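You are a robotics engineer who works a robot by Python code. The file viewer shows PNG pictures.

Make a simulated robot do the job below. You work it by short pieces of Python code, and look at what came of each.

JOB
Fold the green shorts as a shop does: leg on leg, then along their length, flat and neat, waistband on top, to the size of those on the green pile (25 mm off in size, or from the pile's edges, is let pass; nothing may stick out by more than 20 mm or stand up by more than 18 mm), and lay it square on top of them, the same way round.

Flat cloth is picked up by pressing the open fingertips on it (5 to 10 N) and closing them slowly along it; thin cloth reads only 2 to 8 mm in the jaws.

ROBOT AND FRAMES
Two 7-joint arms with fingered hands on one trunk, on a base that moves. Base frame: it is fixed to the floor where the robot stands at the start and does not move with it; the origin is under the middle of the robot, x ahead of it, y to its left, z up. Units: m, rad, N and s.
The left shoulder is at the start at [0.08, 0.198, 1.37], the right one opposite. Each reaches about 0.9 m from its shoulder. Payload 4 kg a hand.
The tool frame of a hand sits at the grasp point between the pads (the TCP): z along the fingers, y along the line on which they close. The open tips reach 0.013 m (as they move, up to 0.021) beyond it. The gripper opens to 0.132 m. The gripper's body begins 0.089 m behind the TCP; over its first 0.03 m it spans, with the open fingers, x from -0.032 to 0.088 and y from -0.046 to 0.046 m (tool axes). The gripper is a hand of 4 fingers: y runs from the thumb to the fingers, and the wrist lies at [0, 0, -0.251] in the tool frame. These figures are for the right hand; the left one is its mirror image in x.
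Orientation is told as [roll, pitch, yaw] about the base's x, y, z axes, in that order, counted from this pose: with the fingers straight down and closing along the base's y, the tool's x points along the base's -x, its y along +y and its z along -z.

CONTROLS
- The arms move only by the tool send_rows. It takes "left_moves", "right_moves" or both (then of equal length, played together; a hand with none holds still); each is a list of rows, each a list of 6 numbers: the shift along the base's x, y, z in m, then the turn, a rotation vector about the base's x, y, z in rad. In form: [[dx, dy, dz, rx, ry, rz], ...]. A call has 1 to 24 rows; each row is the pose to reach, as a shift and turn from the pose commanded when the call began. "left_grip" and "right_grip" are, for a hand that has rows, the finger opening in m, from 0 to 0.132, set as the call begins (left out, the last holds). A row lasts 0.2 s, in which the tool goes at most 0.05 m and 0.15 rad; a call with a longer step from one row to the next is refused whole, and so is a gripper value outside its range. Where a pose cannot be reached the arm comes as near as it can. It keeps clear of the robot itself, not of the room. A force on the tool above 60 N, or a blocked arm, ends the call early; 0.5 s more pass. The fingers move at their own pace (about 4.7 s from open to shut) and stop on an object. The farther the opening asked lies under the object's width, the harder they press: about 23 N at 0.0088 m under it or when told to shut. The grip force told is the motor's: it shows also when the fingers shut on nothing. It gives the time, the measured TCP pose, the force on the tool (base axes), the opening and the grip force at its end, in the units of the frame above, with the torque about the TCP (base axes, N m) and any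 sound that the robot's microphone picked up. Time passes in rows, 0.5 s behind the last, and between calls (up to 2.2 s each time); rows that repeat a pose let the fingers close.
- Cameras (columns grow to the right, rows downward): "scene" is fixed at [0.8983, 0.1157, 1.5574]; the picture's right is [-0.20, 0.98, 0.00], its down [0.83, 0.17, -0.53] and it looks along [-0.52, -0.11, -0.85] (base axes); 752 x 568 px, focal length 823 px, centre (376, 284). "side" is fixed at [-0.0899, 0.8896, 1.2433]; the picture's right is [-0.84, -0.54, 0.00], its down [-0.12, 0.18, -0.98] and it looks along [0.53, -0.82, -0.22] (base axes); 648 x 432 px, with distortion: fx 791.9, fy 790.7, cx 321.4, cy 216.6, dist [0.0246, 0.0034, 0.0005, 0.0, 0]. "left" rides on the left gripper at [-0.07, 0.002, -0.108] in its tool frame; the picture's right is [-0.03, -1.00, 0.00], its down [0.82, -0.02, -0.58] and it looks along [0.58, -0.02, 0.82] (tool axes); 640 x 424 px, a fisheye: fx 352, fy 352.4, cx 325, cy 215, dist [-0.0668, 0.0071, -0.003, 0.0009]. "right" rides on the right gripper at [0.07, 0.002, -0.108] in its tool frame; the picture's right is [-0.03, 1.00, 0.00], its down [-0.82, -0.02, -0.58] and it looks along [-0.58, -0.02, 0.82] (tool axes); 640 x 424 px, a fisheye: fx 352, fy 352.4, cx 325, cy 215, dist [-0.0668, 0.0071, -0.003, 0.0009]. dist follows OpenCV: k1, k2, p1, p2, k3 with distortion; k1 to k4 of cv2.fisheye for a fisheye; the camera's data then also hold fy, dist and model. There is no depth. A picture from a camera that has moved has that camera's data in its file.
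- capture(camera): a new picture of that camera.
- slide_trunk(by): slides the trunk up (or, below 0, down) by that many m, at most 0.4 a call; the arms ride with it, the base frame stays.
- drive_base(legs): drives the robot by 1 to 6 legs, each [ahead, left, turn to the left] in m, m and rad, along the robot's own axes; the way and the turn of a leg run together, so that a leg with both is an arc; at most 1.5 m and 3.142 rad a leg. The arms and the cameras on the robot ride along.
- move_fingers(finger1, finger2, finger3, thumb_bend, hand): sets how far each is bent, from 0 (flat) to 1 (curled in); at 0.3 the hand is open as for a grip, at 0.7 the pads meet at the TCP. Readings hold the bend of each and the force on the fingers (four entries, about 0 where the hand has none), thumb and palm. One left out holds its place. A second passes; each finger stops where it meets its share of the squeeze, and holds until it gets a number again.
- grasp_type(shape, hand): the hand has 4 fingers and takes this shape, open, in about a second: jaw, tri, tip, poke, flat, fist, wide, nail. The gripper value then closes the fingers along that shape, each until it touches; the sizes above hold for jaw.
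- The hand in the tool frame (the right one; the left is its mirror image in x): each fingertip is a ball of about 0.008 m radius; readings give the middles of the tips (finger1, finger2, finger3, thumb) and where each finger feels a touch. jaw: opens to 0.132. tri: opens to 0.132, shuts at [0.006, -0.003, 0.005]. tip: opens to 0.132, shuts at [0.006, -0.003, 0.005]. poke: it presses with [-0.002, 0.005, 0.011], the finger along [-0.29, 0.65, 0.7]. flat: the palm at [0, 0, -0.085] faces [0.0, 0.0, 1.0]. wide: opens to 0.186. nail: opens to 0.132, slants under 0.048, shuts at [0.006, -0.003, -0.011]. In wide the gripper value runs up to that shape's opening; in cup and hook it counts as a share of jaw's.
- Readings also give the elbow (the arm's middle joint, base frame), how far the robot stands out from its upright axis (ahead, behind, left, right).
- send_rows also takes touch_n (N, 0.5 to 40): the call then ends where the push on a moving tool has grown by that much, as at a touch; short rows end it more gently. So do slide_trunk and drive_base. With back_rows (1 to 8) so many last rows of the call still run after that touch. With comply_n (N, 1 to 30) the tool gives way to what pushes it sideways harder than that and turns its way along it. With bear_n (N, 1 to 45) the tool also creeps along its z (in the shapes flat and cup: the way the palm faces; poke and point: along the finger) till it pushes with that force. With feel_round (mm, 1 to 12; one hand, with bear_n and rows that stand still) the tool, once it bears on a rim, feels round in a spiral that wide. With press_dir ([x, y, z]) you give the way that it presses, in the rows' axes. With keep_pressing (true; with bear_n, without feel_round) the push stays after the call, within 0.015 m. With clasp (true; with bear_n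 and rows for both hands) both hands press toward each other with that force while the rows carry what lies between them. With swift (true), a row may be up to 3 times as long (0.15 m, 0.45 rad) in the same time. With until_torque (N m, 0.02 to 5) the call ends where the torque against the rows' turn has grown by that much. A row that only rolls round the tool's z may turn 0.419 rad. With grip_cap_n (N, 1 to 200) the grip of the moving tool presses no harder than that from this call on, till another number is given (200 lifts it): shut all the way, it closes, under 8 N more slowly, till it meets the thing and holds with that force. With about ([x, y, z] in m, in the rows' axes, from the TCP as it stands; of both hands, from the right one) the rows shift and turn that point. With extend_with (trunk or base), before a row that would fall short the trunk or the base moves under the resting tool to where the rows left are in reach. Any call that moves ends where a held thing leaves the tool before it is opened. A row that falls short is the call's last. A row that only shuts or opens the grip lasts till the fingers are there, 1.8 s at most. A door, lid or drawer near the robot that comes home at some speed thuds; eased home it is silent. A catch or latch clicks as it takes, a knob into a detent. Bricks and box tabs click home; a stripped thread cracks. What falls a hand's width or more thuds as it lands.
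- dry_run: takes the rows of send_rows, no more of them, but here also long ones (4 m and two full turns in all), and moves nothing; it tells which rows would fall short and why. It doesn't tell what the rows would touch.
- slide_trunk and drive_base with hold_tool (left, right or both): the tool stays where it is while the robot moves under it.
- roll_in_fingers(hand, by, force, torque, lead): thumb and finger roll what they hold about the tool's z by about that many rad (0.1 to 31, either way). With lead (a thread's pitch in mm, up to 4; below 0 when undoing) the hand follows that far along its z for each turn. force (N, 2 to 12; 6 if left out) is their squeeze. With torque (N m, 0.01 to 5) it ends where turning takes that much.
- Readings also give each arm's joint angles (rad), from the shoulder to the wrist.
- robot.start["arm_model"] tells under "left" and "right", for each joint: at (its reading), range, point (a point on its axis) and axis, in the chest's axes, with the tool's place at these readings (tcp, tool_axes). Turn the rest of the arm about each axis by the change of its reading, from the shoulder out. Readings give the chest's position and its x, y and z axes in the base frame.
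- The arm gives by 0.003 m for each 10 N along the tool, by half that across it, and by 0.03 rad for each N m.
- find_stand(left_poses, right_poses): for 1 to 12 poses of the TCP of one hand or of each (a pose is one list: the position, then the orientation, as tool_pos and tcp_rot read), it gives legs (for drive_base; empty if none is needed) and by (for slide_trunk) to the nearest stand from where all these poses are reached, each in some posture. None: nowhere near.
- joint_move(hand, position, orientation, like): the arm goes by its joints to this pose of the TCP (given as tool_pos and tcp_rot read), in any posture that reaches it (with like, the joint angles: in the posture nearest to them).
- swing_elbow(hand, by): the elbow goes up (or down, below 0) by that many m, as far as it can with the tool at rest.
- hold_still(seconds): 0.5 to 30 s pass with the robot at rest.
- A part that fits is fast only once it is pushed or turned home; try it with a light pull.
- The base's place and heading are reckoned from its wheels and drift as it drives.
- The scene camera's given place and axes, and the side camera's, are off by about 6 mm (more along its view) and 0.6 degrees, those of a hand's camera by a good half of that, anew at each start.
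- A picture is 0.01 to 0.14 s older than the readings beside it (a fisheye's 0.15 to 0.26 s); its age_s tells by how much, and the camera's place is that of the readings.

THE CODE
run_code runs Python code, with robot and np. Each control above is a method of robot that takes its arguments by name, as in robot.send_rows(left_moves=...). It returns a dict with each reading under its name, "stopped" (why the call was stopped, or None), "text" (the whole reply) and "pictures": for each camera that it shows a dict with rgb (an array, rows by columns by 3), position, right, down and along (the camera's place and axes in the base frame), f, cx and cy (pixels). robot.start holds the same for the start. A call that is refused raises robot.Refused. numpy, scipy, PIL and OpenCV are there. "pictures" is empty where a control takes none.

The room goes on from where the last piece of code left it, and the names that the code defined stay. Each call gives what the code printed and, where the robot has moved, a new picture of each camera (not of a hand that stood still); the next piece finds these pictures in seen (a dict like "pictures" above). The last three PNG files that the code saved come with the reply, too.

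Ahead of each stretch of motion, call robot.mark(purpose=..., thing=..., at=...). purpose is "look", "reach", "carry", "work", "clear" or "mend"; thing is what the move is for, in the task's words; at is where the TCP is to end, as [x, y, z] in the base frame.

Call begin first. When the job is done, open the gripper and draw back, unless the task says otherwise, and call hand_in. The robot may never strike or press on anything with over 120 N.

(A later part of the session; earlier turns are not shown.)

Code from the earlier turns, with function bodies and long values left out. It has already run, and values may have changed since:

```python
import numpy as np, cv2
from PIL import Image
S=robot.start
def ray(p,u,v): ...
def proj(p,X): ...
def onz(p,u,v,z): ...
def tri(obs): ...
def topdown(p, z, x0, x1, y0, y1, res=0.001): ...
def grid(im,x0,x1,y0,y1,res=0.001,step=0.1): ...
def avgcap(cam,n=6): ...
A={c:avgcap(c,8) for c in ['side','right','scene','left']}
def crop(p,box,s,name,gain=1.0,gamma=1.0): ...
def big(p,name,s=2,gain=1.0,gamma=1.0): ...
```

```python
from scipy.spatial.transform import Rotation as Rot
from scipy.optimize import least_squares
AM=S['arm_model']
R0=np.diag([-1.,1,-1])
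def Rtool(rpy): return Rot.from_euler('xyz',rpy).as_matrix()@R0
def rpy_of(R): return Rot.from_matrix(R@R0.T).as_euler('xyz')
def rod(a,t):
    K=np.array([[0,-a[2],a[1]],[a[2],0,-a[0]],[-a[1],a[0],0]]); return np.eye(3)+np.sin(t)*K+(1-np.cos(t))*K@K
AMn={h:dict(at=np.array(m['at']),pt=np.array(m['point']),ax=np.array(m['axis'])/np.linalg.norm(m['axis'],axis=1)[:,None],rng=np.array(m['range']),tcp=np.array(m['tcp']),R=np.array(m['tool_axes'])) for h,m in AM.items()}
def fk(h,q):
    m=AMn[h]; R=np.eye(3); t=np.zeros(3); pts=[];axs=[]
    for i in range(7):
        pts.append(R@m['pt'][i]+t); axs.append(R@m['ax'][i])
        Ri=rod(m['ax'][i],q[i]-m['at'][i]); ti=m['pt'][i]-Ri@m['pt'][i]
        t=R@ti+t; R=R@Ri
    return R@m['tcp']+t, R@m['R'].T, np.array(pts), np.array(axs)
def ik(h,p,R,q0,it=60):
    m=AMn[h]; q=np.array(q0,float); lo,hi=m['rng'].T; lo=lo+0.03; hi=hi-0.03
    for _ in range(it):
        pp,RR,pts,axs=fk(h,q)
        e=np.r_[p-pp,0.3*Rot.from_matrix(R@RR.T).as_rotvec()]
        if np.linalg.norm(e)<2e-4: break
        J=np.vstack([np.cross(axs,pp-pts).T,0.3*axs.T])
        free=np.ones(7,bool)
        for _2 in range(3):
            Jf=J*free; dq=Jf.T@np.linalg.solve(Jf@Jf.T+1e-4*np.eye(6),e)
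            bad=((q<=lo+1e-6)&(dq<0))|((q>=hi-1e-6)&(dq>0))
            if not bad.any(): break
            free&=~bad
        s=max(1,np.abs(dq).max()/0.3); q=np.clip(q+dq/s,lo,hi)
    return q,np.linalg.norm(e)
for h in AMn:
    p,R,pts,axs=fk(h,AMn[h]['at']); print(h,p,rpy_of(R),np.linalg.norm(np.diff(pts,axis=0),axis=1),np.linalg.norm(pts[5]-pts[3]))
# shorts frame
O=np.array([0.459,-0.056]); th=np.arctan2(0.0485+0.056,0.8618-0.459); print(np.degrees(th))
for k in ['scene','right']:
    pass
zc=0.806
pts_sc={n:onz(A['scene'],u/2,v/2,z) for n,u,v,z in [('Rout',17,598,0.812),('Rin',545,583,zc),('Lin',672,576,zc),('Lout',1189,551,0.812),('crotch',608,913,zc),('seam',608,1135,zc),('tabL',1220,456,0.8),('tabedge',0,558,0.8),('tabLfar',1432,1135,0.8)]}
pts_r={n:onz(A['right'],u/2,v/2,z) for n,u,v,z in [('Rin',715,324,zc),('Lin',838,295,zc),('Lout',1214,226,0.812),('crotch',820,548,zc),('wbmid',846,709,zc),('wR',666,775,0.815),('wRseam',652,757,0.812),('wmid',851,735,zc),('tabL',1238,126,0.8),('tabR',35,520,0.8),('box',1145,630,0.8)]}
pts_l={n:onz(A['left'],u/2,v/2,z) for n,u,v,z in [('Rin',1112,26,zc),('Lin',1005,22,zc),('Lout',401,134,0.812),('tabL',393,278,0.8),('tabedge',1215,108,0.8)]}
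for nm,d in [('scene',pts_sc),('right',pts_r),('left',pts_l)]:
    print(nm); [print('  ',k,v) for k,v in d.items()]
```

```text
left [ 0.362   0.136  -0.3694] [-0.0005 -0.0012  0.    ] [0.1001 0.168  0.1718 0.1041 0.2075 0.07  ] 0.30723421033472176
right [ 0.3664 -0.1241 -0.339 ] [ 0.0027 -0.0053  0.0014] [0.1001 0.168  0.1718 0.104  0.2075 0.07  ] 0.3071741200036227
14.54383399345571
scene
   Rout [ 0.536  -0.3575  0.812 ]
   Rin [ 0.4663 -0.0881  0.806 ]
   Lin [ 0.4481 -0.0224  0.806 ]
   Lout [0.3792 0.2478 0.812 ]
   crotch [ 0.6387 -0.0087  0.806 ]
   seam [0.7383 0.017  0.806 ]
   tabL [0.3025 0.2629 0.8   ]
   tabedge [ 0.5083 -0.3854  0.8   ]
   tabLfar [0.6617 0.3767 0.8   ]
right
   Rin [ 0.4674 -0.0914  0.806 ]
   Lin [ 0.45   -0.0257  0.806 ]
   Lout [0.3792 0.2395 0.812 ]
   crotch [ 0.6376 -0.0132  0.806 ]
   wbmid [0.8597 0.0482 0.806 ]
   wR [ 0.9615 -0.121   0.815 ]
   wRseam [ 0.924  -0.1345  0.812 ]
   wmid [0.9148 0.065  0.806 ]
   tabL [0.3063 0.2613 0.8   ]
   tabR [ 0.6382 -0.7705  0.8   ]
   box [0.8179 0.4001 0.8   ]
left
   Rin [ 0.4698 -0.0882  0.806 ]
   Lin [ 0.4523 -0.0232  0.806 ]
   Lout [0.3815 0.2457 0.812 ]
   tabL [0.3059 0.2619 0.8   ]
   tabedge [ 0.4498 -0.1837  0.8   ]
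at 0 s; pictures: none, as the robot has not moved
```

```python
TH=np.radians(14.5); U=np.array([np.cos(TH),np.sin(TH),0]); V=np.array([-np.sin(TH),np.cos(TH),0]); Z=np.array([0,0,1.]); O3=np.array([0.459,-0.056,0])
def W(u,v,z): return O3+u*U+v*V+z*Z
def UV(p): d=np.array(p)-O3; return np.array([d@U,d@V,d[2]])
def Rz(a): return rod(Z,a)
def segd(a,b,c,d):
    t=np.linspace(0,1,9)[:,None]; P1=a+(b-a)*t; P2=c+(d-c)*t
    return np.sqrt(((P1[:,None]-P2[None])**2).sum(-1)).min()
def caps(h,q):
    p,R,pts,_=fk(h,q)
    return [(pts[0],pts[1],0.07),(pts[1],pts[2],0.065),(pts[2],pts[3],0.07),(pts[3],pts[5],0.06),(pts[5],p-0.09*R[:,2],0.055),(p-0.09*R[:,2],p,0.03)],pts
def clear(ql,qr):
    cl,_=caps('left',ql); cr,_=caps('right',qr)
    return min(segd(a,b,c,d)-r-s for a,b,r in cl for c,d,s in cr)
def tochest(st,p,R):
    Rb=Rz(st[2]); return Rb.T@(p-np.array([st[0],st[1],st[3]])),Rb.T@R
TN=np.array([np.cos(np.radians(17.4)),np.sin(np.radians(17.4))]); TE=np.array([0.305,0.262])
def standclear(st):
    Rb=Rz(st[2])[:2,:2]; c=np.array([[-0.02,0.145],[-0.02,-0.145],[-0.2,0.145],[-0.2,-0.145]])@Rb.T+st[:2]
    col=-((c-TE)@TN).max()
    legs=[]
    for L in [(0.365,0.234),(0.687,-0.744)]:
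        l=Rb.T@(np.array(L)-st[:2]); dd=np.maximum(np.abs(l)-np.array([0.18,0.17]),0); legs.append(np.linalg.norm(dd)-0.1-0.03)
    return col,min(legs)
def fold1(s,tilt_end=0.6):
    a=np.pi*s; out=[]
    for u,r in [(0.04,0.29),(0.435,0.17)]:
        t=tilt_end*max(0,(s-0.3)/0.7)
        out.append((W(u,r*np.cos(a),0.815+0.8*r*np.sin(a)),rod(U,t)@Rtool([0,0,TH])))
    return out
def evalpath(st,poses,qs=None):
    ql,qr=(AMn['left']['at'],AMn['right']['at']) if qs is None else qs
    res=[]
    for (pl,Rl),(pr,Rr) in poses:
        ql,el=ik('left',*tochest(st,pl,Rl),ql); qr,er=ik('right',*tochest(st,pr,Rr),qr)
        zl=min(fk('left',ql)[2][2:4,2].min(),fk('right',qr)[2][2:4,2].min())+st[3]
        res.append((el,er,clear(ql,qr),zl))
    return np.array(res),(ql,qr)
import time;t0=time.time()
print(fold1(1)[0][1][:,2],V)
for phi in (20,40,55,70):
  for vb in (0.0,-0.15,-0.3,-0.45,-0.6):
    st=np.array([*W(0,vb,0)[:2],TH+np.radians(phi),1.28])
    c,l=standclear(st); st[:2]+=TN*(c-0.06)
    r,_=evalpath(st,[fold1(s) for s in (0,0.25,0.5,0.75,1)])
    print(phi,vb,st[:2].round(2),'leg %.2f'%standclear(st)[1],'errL',r[:,0].round(2),'errR',r[:,1].round(2),'clr',r[:,2].round(2))
print(time.time()-t0)
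```

```text
[-0.1414  0.5467 -0.8253] [-0.2504  0.9681  0.    ]
20 0.0 [ 0.33 -0.1 ] leg -0.04 errL [0.   0.06 0.11 0.03 0.06] errR [0. 0. 0. 0. 0.] clr [ 0.22  0.19  0.04 -0.11 -0.08]
20 -0.15 [ 0.37 -0.24] leg 0.11 errL [0.04 0.1  0.13 0.12 0.  ] errR [0.03 0.01 0.1  0.15 0.17] clr [0.21 0.16 0.07 0.05 0.1 ]
20 -0.3 [ 0.42 -0.38] leg 0.15 errL [0.07 0.13 0.13 0.09 0.  ] errR [0.13 0.08 0.03 0.12 0.18] clr [0.18 0.18 0.1  0.06 0.13]
20 -0.45 [ 0.46 -0.53] leg 0.01 errL [0.09 0.14 0.13 0.06 0.  ] errR [0.24 0.18 0.06 0.   0.06] clr [0.16 0.16 0.13 0.14 0.01]
20 -0.6 [ 0.51 -0.67] leg -0.13 errL [0.14 0.1  0.23 0.35 0.27] errR [0.35 0.29 0.16 0.06 0.09] clr [ 0.14  0.14  0.16  0.02 -0.04]
40 0.0 [ 0.28 -0.11] leg 0.02 errL [0.   0.04 0.09 0.   0.08] errR [0. 0. 0. 0. 0.] clr [ 0.19  0.15 -0.04 -0.06 -0.01]
40 -0.15 [ 0.33 -0.25] leg 0.12 errL [0.   0.06 0.09 0.04 0.  ] errR [0. 0. 0. 0. 0.] clr [ 0.25  0.19  0.1  -0.11  0.  ]
40 -0.3 [ 0.37 -0.4 ] leg 0.16 errL [0.03 0.09 0.08 0.07 0.  ] errR [0.09 0.04 0.06 0.13 0.19] clr [0.25 0.19 0.15 0.06 0.12]
40 -0.45 [ 0.42 -0.54] leg 0.04 errL [0.09 0.09 0.23 0.27 0.17] errR [0.2  0.14 0.02 0.09 0.16] clr [ 0.23  0.23  0.12 -0.03  0.05]
40 -0.6 [ 0.46 -0.68] leg -0.08 errL [0.14 0.08 0.15 0.27 0.21] errR [0.31 0.25 0.12 0.02 0.08] clr [ 0.22  0.22  0.19 -0.04 -0.05]
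55 0.0 [ 0.25 -0.12] leg 0.06 errL [0.   0.02 0.06 0.01 0.12] errR [0. 0. 0. 0. 0.] clr [ 0.16  0.11 -0.1  -0.02 -0.01]
55 -0.15 [ 0.3  -0.26] leg 0.18 errL [0.   0.04 0.08 0.   0.01] errR [0. 0. 0. 0. 0.] clr [ 0.23  0.17  0.06 -0.09 -0.01]
55 -0.3 [ 0.34 -0.41] leg 0.14 errL [0.   0.04 0.07 0.03 0.  ] errR [0.06 0.   0.   0.   0.03] clr [ 0.26  0.21  0.12 -0.07 -0.01]
55 -0.45 [ 0.39 -0.55] leg 0.05 errL [0.05 0.03 0.16 0.22 0.14] errR [0.17 0.11 0.   0.1  0.17] clr [ 0.25  0.24  0.13 -0.03  0.03]
55 -0.6 [ 0.43 -0.69] leg -0.04 errL [0.18 0.13 0.09 0.2  0.16] errR [0.27 0.22 0.09 0.   0.07] clr [ 0.26  0.25  0.19  0.   -0.06]
70 0.0 [ 0.23 -0.13] leg 0.06 errL [0.   0.   0.01 0.08 0.18] errR [0. 0. 0. 0. 0.] clr [ 0.12  0.06 -0.11 -0.02 -0.02]
70 -0.15 [ 0.28 -0.27] leg 0.20 errL [0.   0.   0.04 0.   0.07] errR [0. 0. 0. 0. 0.] clr [ 0.2   0.15 -0.   -0.05 -0.02]
70 -0.3 [ 0.32 -0.41] leg 0.12 errL [0.02 0.05 0.15 0.15 0.06] errR [0.04 0.01 0.09 0.13 0.16] clr [ 0.23  0.2   0.03 -0.1   0.  ]
70 -0.45 [ 0.37 -0.56] leg 0.04 errL [0.12 0.04 0.1  0.16 0.1 ] errR [0.13 0.08 0.02 0.11 0.18] clr [ 0.25  0.23  0.13 -0.04  0.  ]
70 -0.6 [ 0.41 -0.7 ] leg -0.02 errL [0.23 0.16 0.04 0.15 0.12] errR [0.24 0.19 0.06 0.07 0.15] clr [ 0.26  0.25  0.2  -0.01  0.05]
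2.0249013900756836
at 0 s; pictures: none, as the robot has not moved
```

```python
# planar model
m=AMn['left']; pt=m['pt']; e=np.array([np.cos(m['at'][0]),np.sin(m['at'][0]),0])
ang=lambda d: np.arctan2(d@e,-d[2])
a1=ang(pt[2]-pt[1]); a2=ang(pt[3]-pt[2]); a3=ang(pt[5]-pt[3]); a5=ang(-m['ax'][4])
o2=a1-m['at'][1]; o3=a2-a1-m['at'][2]; o4=a3-a2-m['at'][3]; o5=a5-a3
print(o2,o3,o4,o5)
L1,L2,L3=0.168,0.1718,0.3072
A3=np.radians(np.arange(0,170,2.))
def planar(h,p,R):
    sh=AMn[h]['pt'][1]; w=p-0.251*R[:,2]; d=w-sh; r=np.hypot(d[0],d[1]); q1=np.arctan2(d[1],d[0]); e=np.array([d[0]/r,d[1]/r,0])
    ex=r-L3*np.sin(A3); ez=d[2]+L3*np.cos(A3); D=np.hypot(ex,ez)
    c=(D**2-L1**2-L2**2)/(2*L1*L2); b=np.arccos(np.clip(c,-1,1))
    aa=np.arctan2(ex,-ez)-np.arctan2(L2*np.sin(b),L1+L2*np.cos(b))
    q2=aa-o2; q3=b-o3; q4=A3-aa-b-o4
    f=np.sin(A3+o5)[:,None]*e-np.cos(A3+o5)[:,None]*Z
    bend=np.arccos(np.clip(f@R[:,2],-1,1))
    mg=np.min([ (L1+L2-D)*5, q2+1.152,2.164-q2,1.658-q3,q4-0.035,2.566-q4,np.radians(118)-bend,np.full_like(D,1.8675-abs(q1))],0)
    i=mg.argmax()
    E1=sh+L1*(np.sin(aa[i])*e-np.cos(aa[i])*Z); E2=sh+ex[i]*e+ez[i]*Z
    return mg[i],[(sh+0.1*Z,sh,0.07),(sh,E1,0.065),(E1,E2,0.07),(E2,w,0.06),(w,p-0.09*R[:,2],0.055),(p-0.09*R[:,2],p,0.03)]
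def ev(st,pose):
    ml,cl=planar('left',*tochest(st,*pose[0])); mr,cr=planar('right',*tochest(st,*pose[1]))
    c=min(segd(a,b,c_,d)-r-s for a,b,r in cl[1:] for c_,d,s in cr[1:])
    zl=min(cl[2][0][2],cl[2][1][2],cr[2][0][2],cr[2][1][2])+st[3]-0.08-0.8
    return ml,mr,c,zl
# feasible radii for vertical hand
for dz in (-0.38,-0.32,-0.26,-0.2,-0.14,-0.08,0):
    rs=[r for r in np.arange(0.1,0.7,0.01) if planar('left',AMn['left']['pt'][1]+[r,0,dz-0.251],R0)[0]>0]
    print(dz,(round(min(rs),2),round(max(rs),2)) if rs else None)
def P1(vn,hn,vf,hf,t):
    return [(W(0.04,vn,0.815+hn),rod(U,t)@Rtool([0,0,TH])),(W(0.435,vf,0.815+hf),rod(U,t)@Rtool([0,0,TH]))]
from scipy.optimize import differential_evolution
def cost(x,TE_=0.7,verbose=False):
    vb,gap,phi,z,D,tm=x
    st=np.array([*W(0,vb,0)[:2],TH+phi,z]); st[:2]+=TN*(standclear(st)[0]-gap)
    st2=st.copy(); st2[:2]-=D*V[:2]
    rs=[ev(st,P1(0.29,0,0.17,0,0)),ev(st,P1(D/2,0.19,D/2,0.10,tm)),ev(st2,P1(-D/2,0.19,-D/2,0.10,tm)),ev(st2,P1(-0.30,0.01,-0.18,0.01,TE_))]
    rs=np.array(rs); sc=[*standclear(st),*standclear(st2)]
    if verbose: print(st,st2,'\n',rs,sc)
    return -min(rs[:,:2].min()*0.5,rs[:,2].min(),rs[:,3].min(),min(sc))
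t0=time.time()
r=differential_evolution(cost,[(-0.4,0.1),(0.05,0.2),(0.2,1.5),(1.25,1.42),(0,0.28),(0,0.7)],maxiter=25,popsize=8,seed=1,polish=False)
print(r.x,r.fun,time.time()-t0); cost(r.x,verbose=True)
```

```text
0.0009645670861843092 0.21119686196608756 -0.32865129629016265 0.1174149081571525
-0.38 (np.float64(0.1), np.float64(0.52))
-0.32 (np.float64(0.1), np.float64(0.56))
-0.26 (np.float64(0.1), np.float64(0.59))
-0.2 (np.float64(0.1), np.float64(0.61))
-0.14 (np.float64(0.1), np.float64(0.63))
-0.08 (np.float64(0.37), np.float64(0.64))
0 (np.float64(0.47), np.float64(0.64))
[-0.0405  0.0638  0.7716  1.4059  0.2792  0.2896] -0.037032992007158955 3.0204086303710938
[ 0.2838 -0.1533  1.0247  1.4059] [ 0.3537 -0.4236  1.0247  1.4059] 
 [[0.3967 0.0741 0.2298 0.2707]
 [0.1066 0.3361 0.0417 0.3017]
 [0.1066 0.3361 0.0417 0.3017]
 [0.1881 0.2088 0.0373 0.2812]] [np.float64(0.06375453628632005), np.float64(0.0631259342249636), np.float64(0.07788244604354748), np.float64(0.15124231489203221)]
at 0 s; pictures: none, as the robot has not moved
```

```python
def P1(vn,hn,vf,hf,t,yl=np.pi):
    return [(W(0.04,vn,0.815+hn),rod(U,t)@Rtool([0,0,TH+yl])),(W(0.435,vf,0.815+hf),rod(U,t)@Rtool([0,0,TH]))]
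def mk(x):
    vb,gap,phi,z,D,tm,vn,vf=x
    st=np.array([*W(0,vb,0)[:2],TH+phi,z]); st[:2]+=TN*(standclear(st)[0]-gap)
    st2=st.copy(); st2[:2]-=D*V[:2]
    hn=min(0.19,np.sqrt(max(0.285**2-max(vn,D-vn)**2,1e-4))); hf=min(0.11,np.sqrt(max(0.165**2-max(vf,D-vf)**2,1e-4)))
    return st,st2,[(st,P1(0.29,0,0.17,0,0)),(st,P1(vn,hn,vf,hf,tm)),(st2,P1(vn-D,hn,vf-D,hf,tm)),(st2,P1(-0.29,0.01,-0.17,0.01,0.6))],hn,hf
def cost(x,verbose=False):
    st,st2,L,hn,hf=mk(x)
    rs=np.array([ev(s,p) for s,p in L]); sc=[*standclear(st),*standclear(st2)]
    if verbose: print(st,st2,hn,hf,'\n',rs,np.array(sc))
    return -min(rs[:,:2].min()*0.6,rs[:,2].min(),rs[:,3].min(),min(sc)+0.01)+max(0,0.08-hf)+max(0,0.16-hn)
r=differential_evolution(cost,[(-0.4,0.1),(0.05,0.2),(0.2,1.5),(1.25,1.42),(0,0.30),(0,0.6),(0.1,0.24),(0.08,0.16)],maxiter=60,popsize=10,seed=2,polish=False)
print(r.x,r.fun); cost(r.x,verbose=True)
st,st2,L,hn,hf=mk(r.x)
def interp(p0,p1,s): 
    return (p0[0]+(p1[0]-p0[0])*s, Rot.from_rotvec(Rot.from_matrix(p1[1]@p0[1].T).as_rotvec()*s).as_matrix()@p0[1])
def follow(h,q,st,poses,n=10,show=True):
    p,R,_,_=fk(h,q); cur=(p,R)
    for P_ in poses:
        tg=tochest(st,*P_); em=0
        for s in np.linspace(0,1,n+1)[1:]:
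            q,e=ik(h,*interp(cur,tg,s),q); em=max(em,e)
        cur=tg
        if show: print(h,q.round(2),round(em,4))
    return q
for yl in (0,np.pi):
    q=follow('left',AMn['left']['at'],st,[(W(0.04,0.29,0.9),Rtool([0,0,TH+yl*0.99])),(L[0][1][0][0],Rtool([0,0,TH+yl]))])
q=follow('left',q,st,[L[1][1][0]]); q=follow('left',q,st2,[L[3][1][0]])
q=follow('right',AMn['right']['at'],st,[L[0][1][1],L[1][1][1]]); q=follow('right',q,st2,[L[3][1][1]])
print(robot.find_stand(left_poses=[[*L[0][1][0][0],0,0,TH]],right_poses=[[*L[0][1][1][0],0,0,TH]]))
```

```text
[-0.0594  0.0506  0.892   1.4159  0.2843  0.2144  0.2182  0.1415] -0.050513650905105845
[ 0.2885 -0.1716  1.1451  1.4159] [ 0.3597 -0.4469  1.1451  1.4159] 0.18332390669021686 0.08257155183785109 
 [[0.3907 0.0856 0.2302 0.2911]
 [0.2088 0.3221 0.1215 0.3102]
 [0.2088 0.3221 0.1215 0.3102]
 [0.2372 0.2374 0.0505 0.2868]] [0.0506 0.091  0.065  0.1208]
left [-0.42 -0.37  1.05  1.    2.44  2.08 -2.75] 0.0
left [-0.42 -0.24  0.81  0.91  2.59  1.78 -2.6 ] 0.0001
left [-0.42 -0.03  0.32  1.57  2.25  2.37  0.17] 0.0
left [-0.42  0.05  0.13  1.43  2.5   1.97  0.45] 0.0002
left [-0.75 -0.29  0.76  1.63  1.63  2.83  0.04] 0.0
left [-1.55  0.3  -0.02  1.18  1.83  2.3   1.36] 0.0
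right [0.28 0.63 0.06 0.64 2.67 1.58 1.72] 0.0001
right [0.42 0.26 0.37 1.07 2.69 1.95 1.43] 0.0002
right [ 0.54  0.52 -0.42  1.59  2.83  1.94  1.31] 0.0935
{'stopped': None, 'text': 'legs: [[0.3, -0.075, 0.0], [0.0, 0.0, 1.047]]\nby: -0.1', 'legs': [[0.3, -0.075, 0.0], [0.0, 0.0, 1.047]], 'by': -0.1, 'pictures': {}}
at 0 s; pictures: scene, side
```

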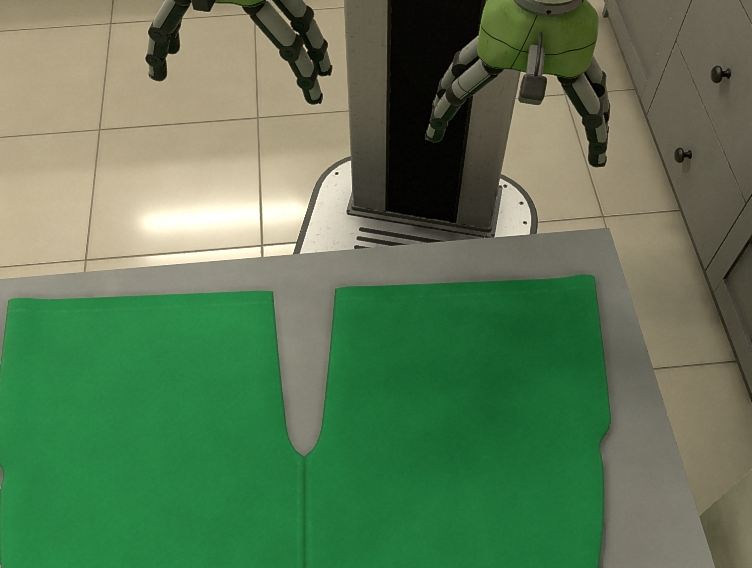

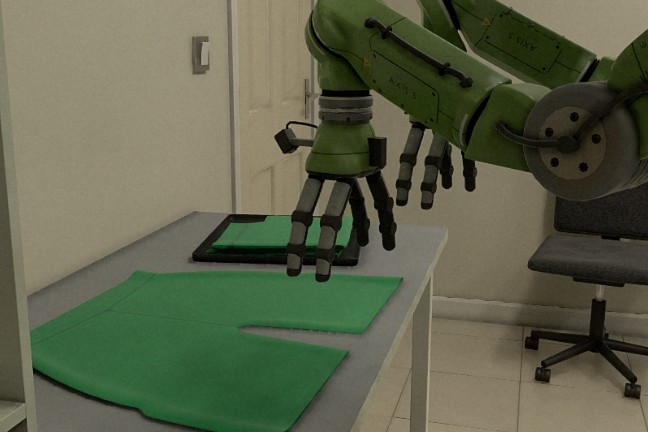

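```python
def rodv(a,t):
    K=np.array([[0,-a[2],a[1]],[a[2],0,-a[0]],[-a[1],a[0],0]]); t=np.asarray(t)[:,None,None]
    return np.eye(3)+np.sin(t)*K+(1-np.cos(t))*(K@K)
def sub1(a,p,q):
    pp=p-(p@a)[...,None]*a; qq=q-(q@a)[...,None]*a
    return np.arctan2(np.cross(pp,qq)@a,(pp*qq).sum(-1))
wrap=lambda a:(a+np.pi)%(2*np.pi)-np.pi
def full(h,p,R,br=1,allq=False):
    m=AMn[h]; ax=m['ax']; at=m['at']
    sh=m['pt'][1]; w=p-0.251*R[:,2]; d=w-sh; r=np.hypot(d[0],d[1]); q1=np.arctan2(d[1],d[0]); e=np.array([d[0]/r,d[1]/r,0])
    ex=r-L3*np.sin(A3); ez=d[2]+L3*np.cos(A3); D=np.hypot(ex,ez)
    c=(D**2-L1**2-L2**2)/(2*L1*L2); b=np.arccos(np.clip(c,-1,1))
    aa=np.arctan2(ex,-ez)-np.arctan2(L2*np.sin(b),L1+L2*np.cos(b))
    q2=aa-o2; q3=b-o3; q4=A3-aa-b-o4; j1=q1*np.sign(ax[0][2])
    Rp=rod(ax[0],j1-at[0])@rodv(ax[1],q2+q3+q4-at[1:4].sum())
    M=np.swapaxes(Rp,1,2)@(R@m['R'])
    t7=M@ax[6]; cb=t7@ax[4]; c6=(cb-0.25)/0.75
    q6=br*np.arccos(np.clip(c6,-1,1)); R6=rodv(ax[5],q6-at[5])
    d5=sub1(ax[4],R6@ax[6],t7); q5=wrap(at[4]+d5)
    R7=np.swapaxes(rodv(ax[4],d5)@R6,1,2)@M
    x=np.cross(ax[6],[1,0,0]); q7=wrap(at[6]+sub1(ax[6],np.broadcast_to(x,t7.shape),R7@x))
    mgs=np.array([(L1+L2-D)*5,q2+1.152,2.164-q2,1.658-q3,q4-0.035,2.566-q4,(c6+0.961)*2,2.862-abs(q5),3.0-abs(q7),np.full_like(D,1.8675-abs(q1))])
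    mg=mgs.min(0); i=mg.argmax()
    E1=sh+L1*(np.sin(aa[i])*e-np.cos(aa[i])*Z); E2=sh+ex[i]*e+ez[i]*Z
    q=np.array([j1,q2[i],q3[i],q4[i],q5[i],q6[i],q7[i]])
    return mg[i],[(sh+0.1*Z,sh,0.07),(sh,E1,0.065),(E1,E2,0.07),(E2,w,0.06),(w,p-0.09*R[:,2],0.055),(p-0.09*R[:,2],p,0.03)],q
for h in AMn:
    p,R,_,_=fk(h,AMn[h]['at']); mg,_,q=full(h,p,R); pp,RR,_,_=fk(h,q); print(mg,q,pp-p,np.abs(RR-R).max())
def ev(st,pose,showq=False):
    ml,cl,ql=full('left',*tochest(st,*pose[0])); mr,cr,qr=full('right',*tochest(st,*pose[1]))
    c=min(segd(a,b,c_,d)-r-s for a,b,r in cl[1:] for c_,d,s in cr[1:])
    zl=min(cl[2][0][2],cl[2][1][2],cr[2][0][2],cr[2][1][2])+st[3]-0.08-0.8
    if showq: print(ql.round(2),qr.round(2))
    return ml,mr,c,zl
for TE_ in (0.35,0.6):
    def mk(x):
        vb,gap,phi,z,D,tm,vn,vf=x
        st=np.array([*W(0,vb,0)[:2],TH+phi,z]); st[:2]+=TN*(standclear(st)[0]-gap)
        st2=st.copy(); st2[:2]-=D*V[:2]
        hn=min(0.19,np.sqrt(max(0.285**2-max(vn,D-vn)**2,1e-4))); hf=min(0.11,np.sqrt(max(0.165**2-max(vf,D-vf)**2,1e-4)))
        return st,st2,[(st,P1(0.29,0,0.17,0,0)),(st,P1(vn,hn,vf,hf,tm)),(st2,P1(vn-D,hn,vf-D,hf,tm)),(st2,P1(-0.29,0.01,-0.17,0.01,TE_))],hn,hf
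    r=differential_evolution(cost,[(-0.4,0.1),(0.05,0.2),(0.2,1.5),(1.2,1.42),(0,0.30),(0,0.6),(0.1,0.24),(0.08,0.16)],maxiter=40,popsize=8,seed=2,polish=False)
    print(r.x,r.fun); cost(r.x,verbose=True)
    for s,p in mk(r.x)[2]: ev(s,p,True)
```

```text
0.08656648450210436 [-0.2137 -0.9188  1.5714  1.3488  2.0219  2.6666 -2.4771] [ 0.0001  0.0001 -0.0002] 0.0004634575541201543
-0.012939461464643642 [-0.2488 -0.8927  1.646   1.318   1.8242  2.8858  0.4999] [ 0.0002 -0.     -0.0002] 0.0003062492748584023
[-0.1023  0.0607  1.2301  1.3773  0.1091  0.2475  0.2019  0.0945] -0.02388949860708578
[ 0.2615 -0.225   1.4832  1.3773] [ 0.2888 -0.3306  1.4832  1.3773] 0.19 0.11 
 [[0.1947 0.1222 0.1921 0.2911]
 [0.4055 0.2127 0.0923 0.2562]
 [0.4055 0.2127 0.0923 0.2562]
 [0.0427 0.0398 0.0243 0.2022]] [0.0607 0.1563 0.0662 0.1984]
[-0.68  0.32  0.76  0.26  2.67  1.6   0.55] [0.69 0.53 0.58 0.16 2.7  1.51 1.68]
[-0.97 -0.11  1.25  0.79  2.01  2.36  0.35] [0.93 0.1  0.82 0.88 2.65 2.12 1.18]
[-0.97 -0.11  1.25  0.79  2.01  2.36  0.35] [0.93 0.1  0.82 0.88 2.65 2.12 1.18]
[-1.82  0.47  0.64  0.16  2.3   1.78  1.67] [1.32 0.25 0.22 1.14 2.82 2.02 0.83]
[-0.0819  0.1083  1.1765  1.2534  0.1139  0.3017  0.1961  0.122 ] -0.014033782961396374
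[ 0.2139 -0.2185  1.4296  1.2534] [ 0.2425 -0.3288  1.4296  1.2534] 0.19 0.11 
 [[0.2894 0.1793 0.1662 0.1967]
 [0.1328 0.2743 0.0758 0.2073]
 [0.1328 0.2743 0.0758 0.2073]
 [0.0235 0.0248 0.014  0.1094]] [0.1083 0.1593 0.1141 0.2393]
[-0.71  0.29  0.97  0.39  2.46  2.03  0.43] [0.68 0.58 0.75 0.21 2.54 1.88 1.46]
[-1.03  0.14  1.47  0.46  1.68  2.68  0.15] [0.89 0.31 1.03 0.59 2.59 2.32 1.1 ]
[-1.03  0.14  1.47  0.46  1.68  2.68  0.15] [0.89 0.31 1.03 0.59 2.59 2.32 1.1 ]
[-1.84  0.98  0.25  0.11  1.94  2.13  1.52] [1.37 0.49 0.13 1.21 2.84 2.42 0.63]
at 0 s; pictures: none, as the robot has not moved
```

```python
def P2(yaw=TH):
    return [(W(0.205,-0.04,0.82),Rtool([0,0,yaw+np.pi/2])),(W(0.205,-0.25,0.82),Rtool([0,0,yaw+np.pi/2]))]
for Dmax,tl,tr in ((0.001,0,0),(0.26,0,0),(0.26,0.3,0.15)):
    def PP(vn,hn,vf,hf,f): return [P1(vn,hn,vf,hf,tl*f)[0],P1(vn,hn,vf,hf,tr*f)[1]]
    def mk(x):
        vb,gap,phi,z,D,tm,vn,vf=x
        st=np.array([*W(0,vb,0)[:2],TH+phi,z]); st[:2]+=TN*(standclear(st)[0]-gap)
        st2=st.copy(); st2[:2]-=D*V[:2]
        hn=min(0.19,np.sqrt(max(0.285**2-max(vn,D-vn)**2,1e-4))); hf=min(0.11,np.sqrt(max(0.165**2-max(vf,D-vf)**2,1e-4)))
        return st,st2,[(st,PP(0.29,0,0.17,0,0)),(st,PP(vn,hn,vf,hf,tm)),(st2,PP(vn-D,hn,vf-D,hf,tm)),(st2,PP(-0.17,0.18,-0.1,0.1,1)),(st2,PP(-0.29,0.01,-0.17,0.01,1)),(st2,PP(-0.31,0.08,-0.19,0.08,1)),(st2,P2())],hn,hf
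    r=differential_evolution(cost,[(-0.4,0.1),(0.05,0.2),(0.2,1.5),(1.25,1.42),(0,Dmax),(0,1),(0.0,0.24),(0.0,0.16)],maxiter=40,popsize=8,seed=2,polish=False)
    print(r.x,r.fun); cost(r.x,verbose=True)
    for s,p in mk(r.x)[2]: ev(s,p,True)
```

```text
[-0.114   0.0502  0.6183  1.3998  0.0004  0.2374  0.2243  0.0734] 0.06782060404157109
[ 0.3373 -0.2134  0.8713  1.3998] [ 0.3374 -0.2138  0.8713  1.3998] 0.17578018595973888 0.11 
 [[ 0.2924 -0.113   0.2562  0.2393]
 [ 0.2384  0.2705  0.2362  0.2875]
 [ 0.2384  0.2705  0.2362  0.2875]
 [ 0.2571  0.3986 -0.066   0.2917]
 [ 0.241   0.2696 -0.015   0.2599]
 [ 0.2389  0.3713 -0.0668  0.2874]
 [ 0.2531  0.1984  0.09    0.2443]] [0.0502 0.0746 0.0502 0.0749]
[ 0.07 -0.54  0.98  1.07  2.56  1.83  0.3 ] [-0.16  1.05 -0.21  0.33  2.75  1.38  1.96]
[-0.1  -0.89  1.42  1.4   2.15  2.51  0.07] [-0.03  0.25  0.93  0.4   2.52  1.93  1.59]
[-0.1  -0.89  1.42  1.4   2.15  2.51  0.07] [-0.03  0.25  0.93  0.4   2.52  1.93  1.59]
[-1.42 -0.58  1.4   1.11  2.15  2.51  1.38] [ 0.3  -0.2   1.21  0.64  2.46  2.03  1.21]
[-1.6  -0.    0.87  0.58  2.61  1.73  2.02] [ 0.46 -0.15  0.93  0.7   2.59  1.78  1.18]
[-1.63 -0.03  1.2   0.35  2.57  1.83  2.  ] [ 0.5  -0.28  1.21  0.69  2.49  1.98  1.03]
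[-0.91 -0.09  0.92  0.62  2.61  1.74 -0.24] [ 0.69 -0.9   0.77  1.65  2.56  1.83 -0.64]
[-0.1126  0.054   0.6838  1.3534  0.2587  0.0838  0.0228  0.1247] -0.0021517373393656336
[ 0.3252 -0.2158  0.9368  1.3534] [ 0.3899 -0.4662  0.9368  1.3534] 0.1599178572499198 0.0963798255268313 
 [[0.3551 0.019  0.2494 0.2074]
 [0.1404 0.2339 0.0484 0.251 ]
 [0.1404 0.2339 0.0484 0.251 ]
 [0.0562 0.1776 0.0882 0.2609]
 [0.3699 0.2072 0.0439 0.2174]
 [0.3941 0.3154 0.0022 0.2127]
 [0.2971 0.3708 0.0813 0.2124]] [0.054  0.0858 0.067  0.1039]
[-0.03 -0.53  1.11  1.04  2.49  1.98  0.27] [-0.07  0.95  0.09  0.2   2.72  1.46  1.9 ]
[-0.9  -0.93  1.5   1.43  2.02  2.67  0.66] [-0.01  0.41  0.85  0.35  2.49  1.98  1.62]
[-0.9  -0.93  1.5   1.43  2.02  2.67  0.66] [-0.01  0.41  0.85  0.35  2.49  1.98  1.62]
[-0.66 -0.98  1.57  1.44  1.93  2.77  0.33] [-0.06  0.58  0.76  0.21  2.54  1.88  1.71]
[-1.08 -0.77  1.22  1.17  2.49  1.98  1.31] [0.04 0.36 0.79 0.26 2.63 1.69 1.7 ]
[-1.14 -0.7   1.18  1.38  2.25  2.37  1.14] [0.07 0.2  1.03 0.39 2.49 1.98 1.53]
[-0.38 -0.02  1.02  0.52  2.56  1.83 -0.88] [-0.21 -0.73  1.18  1.17  2.49  1.98  0.24]
[-0.075   0.0502  0.5969  1.4117  0.2594  0.6106  0.178   0.1342] 0.03159151973207577
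[ 0.3285 -0.1754  0.8499  1.4117] [ 0.3934 -0.4266  0.8499  1.4117] 0.19 0.09601845634056184 
 [[ 0.2753 -0.0451  0.2509  0.2499]
 [ 0.1853  0.1996  0.1292  0.2871]
 [ 0.1853  0.1996  0.1292  0.2871]
 [ 0.1671  0.1517  0.0294  0.3014]
 [ 0.4211  0.0753  0.0269  0.2675]
 [ 0.404   0.1873 -0.0316  0.2762]
 [ 0.2374  0.2748  0.085   0.2549]] [0.0502 0.0383 0.0633 0.1301]
[ 0.   -0.63  0.97  1.13  2.59  1.78  0.42] [-0.13  1.02 -0.21  0.32  2.77  1.33  1.93]
[-0.57 -0.97  1.27  1.66  1.92  2.55  0.44] [-0.05  0.31  0.77  0.47  2.65  1.8   1.65]
[-0.57 -0.97  1.27  1.66  1.92  2.55  0.44] [-0.05  0.31  0.77  0.47  2.65  1.8   1.65]
[-1.02 -0.98  1.42  1.43  1.78  2.6   0.83] [-0.07  0.36  0.64  0.58  2.7   1.8   1.67]
[-1.36 -0.57  1.23  0.71  2.3   1.93  1.73] [0.05 0.32 0.39 0.74 2.78 1.63 1.61]
[-1.4  -0.55  1.2   0.98  2.08  2.31  1.49] [0.08 0.11 0.77 0.75 2.67 1.87 1.49]
[-0.37 -0.12  0.86  0.7   2.61  1.74 -0.76] [-0.25 -0.69  1.02  1.15  2.59  1.78  0.3 ]
at 0 s; pictures: none, as the robot has not moved
```

```python
out=[]
for seed in (1,2):
    def PP(vn,hn,vf,hf,f): return P1(vn,hn,vf,hf,0)
    def mk(x):
        vb,gap,phi,z,D,vn,vf=x
        st=np.array([*W(0,vb,0)[:2],TH+phi,z]); st[:2]+=TN*(standclear(st)[0]-gap)
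        st2=st.copy(); st2[:2]-=D*V[:2]
        hn=min(0.17,np.sqrt(max(0.285**2-max(vn,D-vn)**2,1e-4))); hf=min(0.10,np.sqrt(max(0.165**2-max(vf,D-vf)**2,1e-4)))
        return st,st2,[(st,PP(0.29,0,0.17,0,0)),(st,PP(vn,hn,vf,hf,0)),(st2,PP(-0.2,0.14,-0.12,0.08,1)),(st2,PP(-0.28,0.01,-0.16,0.01,1)),(st2,PP(-0.30,0.06,-0.18,0.06,1))],hn,hf
    def cost(x,verbose=False):
        st,st2,L,hn,hf=mk(x)
        rs=np.array([ev(s,p) for s,p in L]); sc=[*standclear(st),*standclear(st2)]
        if verbose: print(st,st2,hn,hf,'\n',rs,np.array(sc))
        return -min(rs[:,:2].min()*0.5,rs[:,2].min(),rs[:,3].min(),min(sc)+0.005)+max(0,0.08-hf)+max(0,0.14-hn)
    r=differential_evolution(cost,[(-0.3,0.1),(0.05,0.15),(0.6,1.5),(1.25,1.42),(0.1,0.3),(0.05,0.25),(0.05,0.16)],maxiter=70,popsize=8,seed=seed,polish=False)
    print(r.x,r.fun); cost(r.x,verbose=True); out.append(r.x)
    for s,p in mk(r.x)[2]: ev(s,p,True)
    print('grasp2',ev(mk(r.x)[1],P2(),True))
```

```text
[-0.2171  0.0508  1.0887  1.2717  0.284   0.2175  0.1398] -0.02813303123262334
[ 0.3164 -0.3279  1.3417  1.2717] [ 0.3875 -0.6029  1.3417  1.2717] 0.17 0.08007848169636289 
 [[0.2719 0.0593 0.2422 0.2074]
 [0.1398 0.1984 0.2047 0.2249]
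 [0.0563 0.1424 0.0917 0.2209]
 [0.4159 0.1685 0.0454 0.1532]
 [0.2784 0.2555 0.0285 0.1717]] [0.0508 0.1884 0.0652 0.0237]
[-0.34  0.29  0.94  0.4   2.49  1.98  0.17] [0.32 0.95 0.33 0.09 2.65 1.64 1.85]
[-0.45  0.11  1.47  0.43  2.02  2.67 -0.19] [0.35 0.64 0.77 0.28 2.43 2.08 1.6 ]
[-0.72 -0.29  1.59  0.73  1.93  2.77 -0.02] [0.32 0.77 0.61 0.27 2.46 2.03 1.66]
[-0.91 -0.39  1.24  0.97  2.3   2.31  0.54] [0.37 0.59 0.69 0.27 2.54 1.88 1.69]
[-0.96 -0.42  1.38  0.97  2.15  2.51  0.45] [0.4  0.48 0.9  0.31 2.43 2.08 1.55]
[-0.57  1.27 -0.21  0.32  2.65  1.64 -1.01] [ 0.13 -0.55  1.21  1.2   2.25  2.37  0.07]
grasp2 (np.float64(-0.07676909679582095), np.float64(0.4085551472942614), np.float64(0.06642130454707618), np.float64(0.137655279820719))
[-0.1293  0.0509  0.7365  1.3273  0.2851  0.244   0.1411] -0.029515489168114306
[ 0.3267 -0.2328  0.9896  1.3273] [ 0.3981 -0.5088  0.9896  1.3273] 0.14735197231066086 0.08062871729063337 
 [[0.3985 0.059  0.2484 0.1967]
 [0.0933 0.2071 0.2204 0.2384]
 [0.1086 0.1711 0.0852 0.2311]
 [0.386  0.1669 0.0573 0.1853]
 [0.3952 0.2579 0.0297 0.1927]] [0.0509 0.1075 0.0653 0.0706]
[-0.06 -0.49  1.21  0.93  2.46  2.03  0.22] [-0.03  0.84  0.32  0.15  2.68  1.55  1.88]
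[-0.17 -0.68  1.56  1.11  2.02  2.67 -0.12] [0.01 0.5  0.79 0.33 2.49 1.98 1.65]
[-0.65 -0.92  1.55  1.37  2.02  2.67  0.36] [-0.02  0.63  0.71  0.21  2.54  1.88  1.73]
[-0.93 -0.75  1.16  1.31  2.4   2.14  1.03] [0.03 0.5  0.68 0.26 2.61 1.74 1.75]
[-1.   -0.76  1.23  1.38  2.25  2.37  0.94] [0.06 0.35 0.94 0.29 2.52 1.93 1.63]
[-0.35  0.1   1.05  0.37  2.56  1.83 -0.96] [-0.22 -0.65  1.21  1.13  2.43  2.08  0.25]
grasp2 (np.float64(0.29710102065659605), np.float64(0.41353232110017235), np.float64(0.07498872895205813), np.float64(0.19099999999999995))
at 0 s; pictures: none, as the robot has not moved
```

```python
last=S
def pose(h,r=None):
    r=r or last
    return np.array(r[h+'_tool_pos']),Rtool(r[h+'_tcp_rot'])
def row(p0,p1): return [*map(float,p1[0]-p0[0]),*map(float,Rot.from_matrix(p1[1]@p0[1].T).as_rotvec())]
def here(st,P_):
    p,R=tochest(st,*P_); return p+np.array([0.001,0,1.3696]),R
def trial(stA,D,vn=0.23,hn=0.15,vf=0.14,hf=0.085,show=True):
    stB=stA.copy(); stB[:2]-=D*V[:2]
    L=[(stA,P1(0.29,0.08,0.17,0.08,0,np.pi/2)),(stA,P1(0.29,0.0,0.17,0.0,0)),(stA,P1(vn,hn,vf,hf,0)),(stB,P1(-0.2,0.14,-0.15,0.07,0)),(stB,P1(-0.28,0.01,-0.16,0.01,0)),(stB,P1(-0.30,0.0,-0.19,0.0,0)),(stB,P1(-0.30,0.05,-0.19,0.05,0))]
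    print(np.array([ev(s,p) for s,p in L]).round(3).tolist(),np.round(standclear(stA),3),np.round(standclear(stB),3))
    lm=[row(pose('left'),here(s,p[0])) for s,p in L]; rm=[row(pose('right'),here(s,p[1])) for s,p in L]
    print(robot.dry_run(left_moves=lm,right_moves=rm)['text'])
for stA,D in [([0.32,-0.215,np.radians(57),1.33],0.285),([0.305,-0.18,np.radians(60),1.33],0.285),([0.29,-0.17,np.radians(65),1.35],0.285)]:
    trial(np.array(stA),D)
```

```text
[[0.399, 0.192, 0.236, 0.202], [0.398, 0.101, 0.242, 0.197], [0.074, 0.248, 0.202, 0.241], [0.129, 0.235, 0.089, 0.231], [0.385, 0.205, 0.047, 0.196], [0.397, 0.224, 0.04, 0.197], [0.414, 0.299, 0.021, 0.193]] [0.051 0.094] [0.066 0.086]
every row is in reach
left fingertips at the last pose, as now bent (base frame): [[0.165, -0.111, 0.9], [0.192, -0.135, 0.9], [0.292, -0.026, 0.9], [0.265, -0.001, 0.9]]
right fingertips at the last pose, as now bent (base frame): [[0.631, -0.187, 0.9], [0.657, -0.211, 0.9], [0.557, -0.32, 0.9], [0.531, -0.296, 0.9]]
[[0.399, 0.264, 0.218, 0.202], [0.398, 0.178, 0.224, 0.197], [0.075, 0.317, 0.182, 0.241], [0.133, 0.314, 0.064, 0.231], [0.423, 0.259, 0.015, 0.196], [0.397, 0.28, 0.007, 0.197], [0.407, 0.36, -0.011, 0.193]] [0.049 0.079] [0.063 0.113]
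every row is in reach
left fingertips at the last pose, as now bent (base frame): [[0.136, -0.149, 0.9], [0.162, -0.175, 0.9], [0.267, -0.071, 0.9], [0.242, -0.046, 0.9]]
right fingertips at the last pose, as now bent (base frame): [[0.597, -0.25, 0.9], [0.622, -0.276, 0.9], [0.517, -0.38, 0.9], [0.492, -0.354, 0.9]]
[[0.413, 0.288, 0.202, 0.223], [0.345, 0.191, 0.211, 0.218], [0.185, 0.333, 0.165, 0.251], [0.226, 0.326, 0.043, 0.241], [0.37, 0.26, 0.005, 0.217], [0.358, 0.272, -0.001, 0.207], [0.393, 0.345, -0.027, 0.215]] [0.05  0.088] [0.064 0.121]
left hand would fall short: row 7 (row 7: the arm would meet the other arm; short by 0.012 m and 0.0 rad; the last pose is in reach with the trunk moved by 0.05 m; with extend_with the robot looks for a place from which the rows are in reach)
left fingertips at the last pose, as now bent (base frame): [[0.12, -0.179, 0.88], [0.143, -0.206, 0.88], [0.257, -0.112, 0.88], [0.234, -0.084, 0.88]]
right fingertips at the last pose, as now bent (base frame): [[0.57, -0.319, 0.88], [0.593, -0.347, 0.88], [0.479, -0.441, 0.88], [0.456, -0.413, 0.88]]
at 0 s; pictures: scene, side
```

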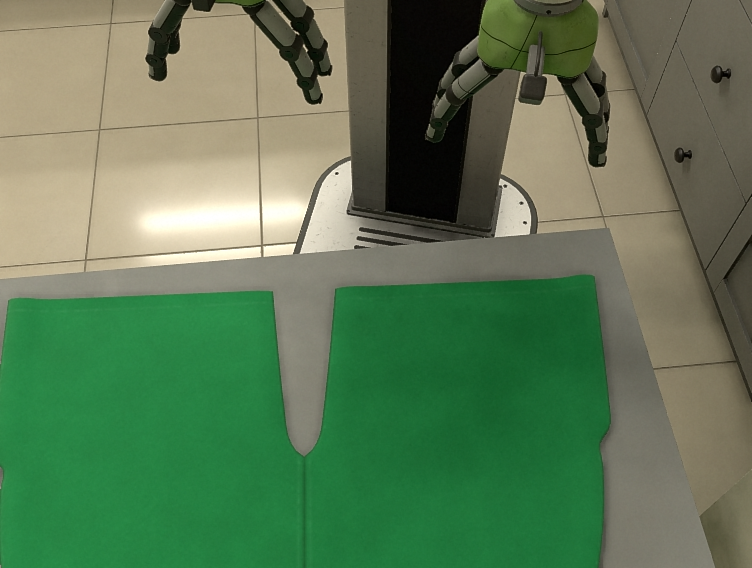

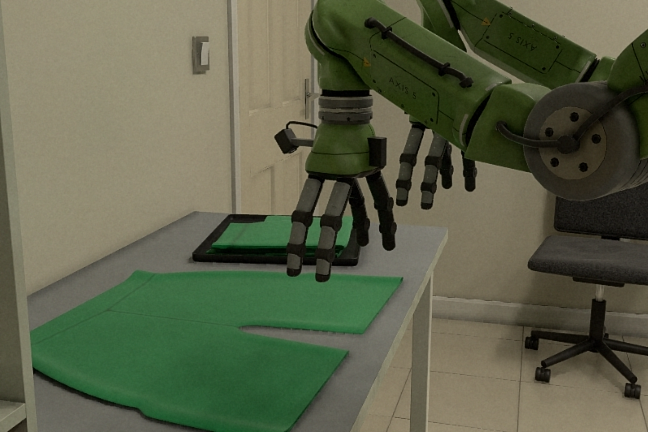

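```python
def twist(dx,dy,a):
    if abs(a)<1e-6: return [dx,dy,0.0]
    Vm=np.array([[np.sin(a),-(1-np.cos(a))],[1-np.cos(a),np.sin(a)]])/a
    t=np.linalg.solve(Vm,[dx,dy]); return [float(t[0]),float(t[1]),float(a)]
def arcpath(st,leg,n=8):
    o=[]
    for s in np.linspace(0.001,1,n):
        a=leg[2]*s if abs(leg[2])>1e-6 else 1e-6; Vm=np.array([[np.sin(a),-(1-np.cos(a))],[1-np.cos(a),np.sin(a)]])/a
        d=Rz(st[2])[:2,:2]@Vm@(np.array(leg[:2])*s); o.append(np.array([st[0]+d[0],st[1]+d[1],st[2]+a,1.33]))
    return o
def legto(x,y,hd):
    b=last['robot x, y, heading']; d=Rz(b[2])[:2,:2].T@(np.array([x,y])-b[:2]); return twist(d[0],d[1],hd-b[2])
def brief(r):
    global last
    last=r
    print('t',r['time_s'],'stopped',r['stopped'],'base',r['robot x, y, heading'],'chest z',r['chest position'][2])
    for h in ('left','right'):
        if h+'_tool_pos' in r:
            print(' ',h,'pos',r[h+'_tool_pos'],'uv',UV(r[h+'_tool_pos']),'rot',r[h+'_tcp_rot'],'F',r[h+'_ft_force'],'w',r[h+'_gripper_width'],'gf',r[h+'_gripper_force'],'ff',r[h+'_finger forces'],'q',r[h+'_joint angles'])
leg=legto(0.308,-0.20,np.radians(58)); print(leg)
cl=np.array([standclear(s) for s in arcpath([0,0,0],leg)]); print(cl.T)
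if cl.min()>0.04:
    robot.mark(purpose='reach',thing='green shorts: left side at hem and waistband',at=[0.425,0.235,0.82])
    r=robot.drive_base(legs=[leg]); brief(r); print(r['text'])
```

```text
[0.1799356127989293, -0.3381600801366933, 1.0112909661567113]
[[0.3452 0.3522 0.3519 0.3065 0.2506 0.1895 0.1243 0.0565]
 [0.0658 0.0716 0.0766 0.0808 0.0841 0.0865 0.0879 0.0885]]
t 3.2 stopped None base [0.3066, -0.2022, 1.014] chest z 1.3696
  left pos [0.3856, 0.177, 0.9993] uv [-0.0127  0.244   0.9993] rot [-0.002, 0.0, 1.012] F [-1.8, -1.2, -3.9] w 0.132 gf 0.0 ff [0.0, 0.0, 0.0, 0.0, 0.0, 0.0] q [-0.215, -0.923, 1.58, 1.342, 2.028, 2.66, -2.471]
  right pos [0.6086, 0.0431, 1.03] uv [0.1696 0.0585 1.03  ] rot [0.002, -0.003, 1.014] F [1.3, -0.4, 0.5] w 0.132 gf 0.1 ff [0.1, 0.1, 0.1, 0.1, 0.0, 0.0] q [-0.248, -0.902, 1.662, 1.306, 1.848, 2.861, 0.524]
time_s: 3.2
left_tool_pos: [0.3856, 0.177, 0.9993]
left_tcp_rot: [-0.002, 0.0, 1.012]
left_ft_force: [-1.8, -1.2, -3.9]
left_torque: [0.27, -0.49, 0.06]
left_gripper_width: 0.132
left_gripper_force: 0.0
left_shape: jaw
left_bend: [0.3, 0.3, 0.3, 0.3]
left_finger forces: [0.0, 0.0, 0.0, 0.0, 0.0, 0.0]
left_fingertips: [[-0.0185, 0.0734, 0.0049], [0.0177, 0.0739, 0.005], [0.0172, -0.0737, 0.0041], [-0.0178, -0.0737, 0.0047]]
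left_joint angles: [-0.215, -0.923, 1.58, 1.342, 2.028, 2.66, -2.471]
left_elbow: [0.182, -0.0331, 1.157]
right_tool_pos: [0.6086, 0.0431, 1.03]
right_tcp_rot: [0.002, -0.003, 1.014]
right_ft_force: [1.3, -0.4, 0.5]
right_torque: [-0.1, 0.13, 0.06]
right_gripper_width: 0.132
right_gripper_force: 0.1
right_shape: jaw
right_bend: [0.3, 0.3, 0.3, 0.3]
right_finger forces: [0.1, 0.1, 0.1, 0.1, 0.0, 0.0]
right_fingertips: [[0.0175, 0.0742, 0.0048], [-0.0182, 0.0744, 0.0052], [-0.0171, -0.0736, 0.0044], [0.0179, -0.0748, 0.0056]]
right_joint angles: [-0.248, -0.902, 1.662, 1.306, 1.848, 2.861, 0.524]
right_elbow: [0.522, -0.231, 1.1689]
trunk travel left (down, up): [-0.779, 0.061]
robot x, y, heading: [0.3066, -0.2022, 1.014]
stands out: [0.46, 0.28, 0.29, 0.29]
chest position: [0.3083, -0.2024, 1.3696]
chest axes: [[0.5298, 0.8481, -0.0002], [-0.8481, 0.5298, -0.001], [-0.0008, 0.0007, 1.0]]
at 3 s; pictures: scene, right, left, side
```

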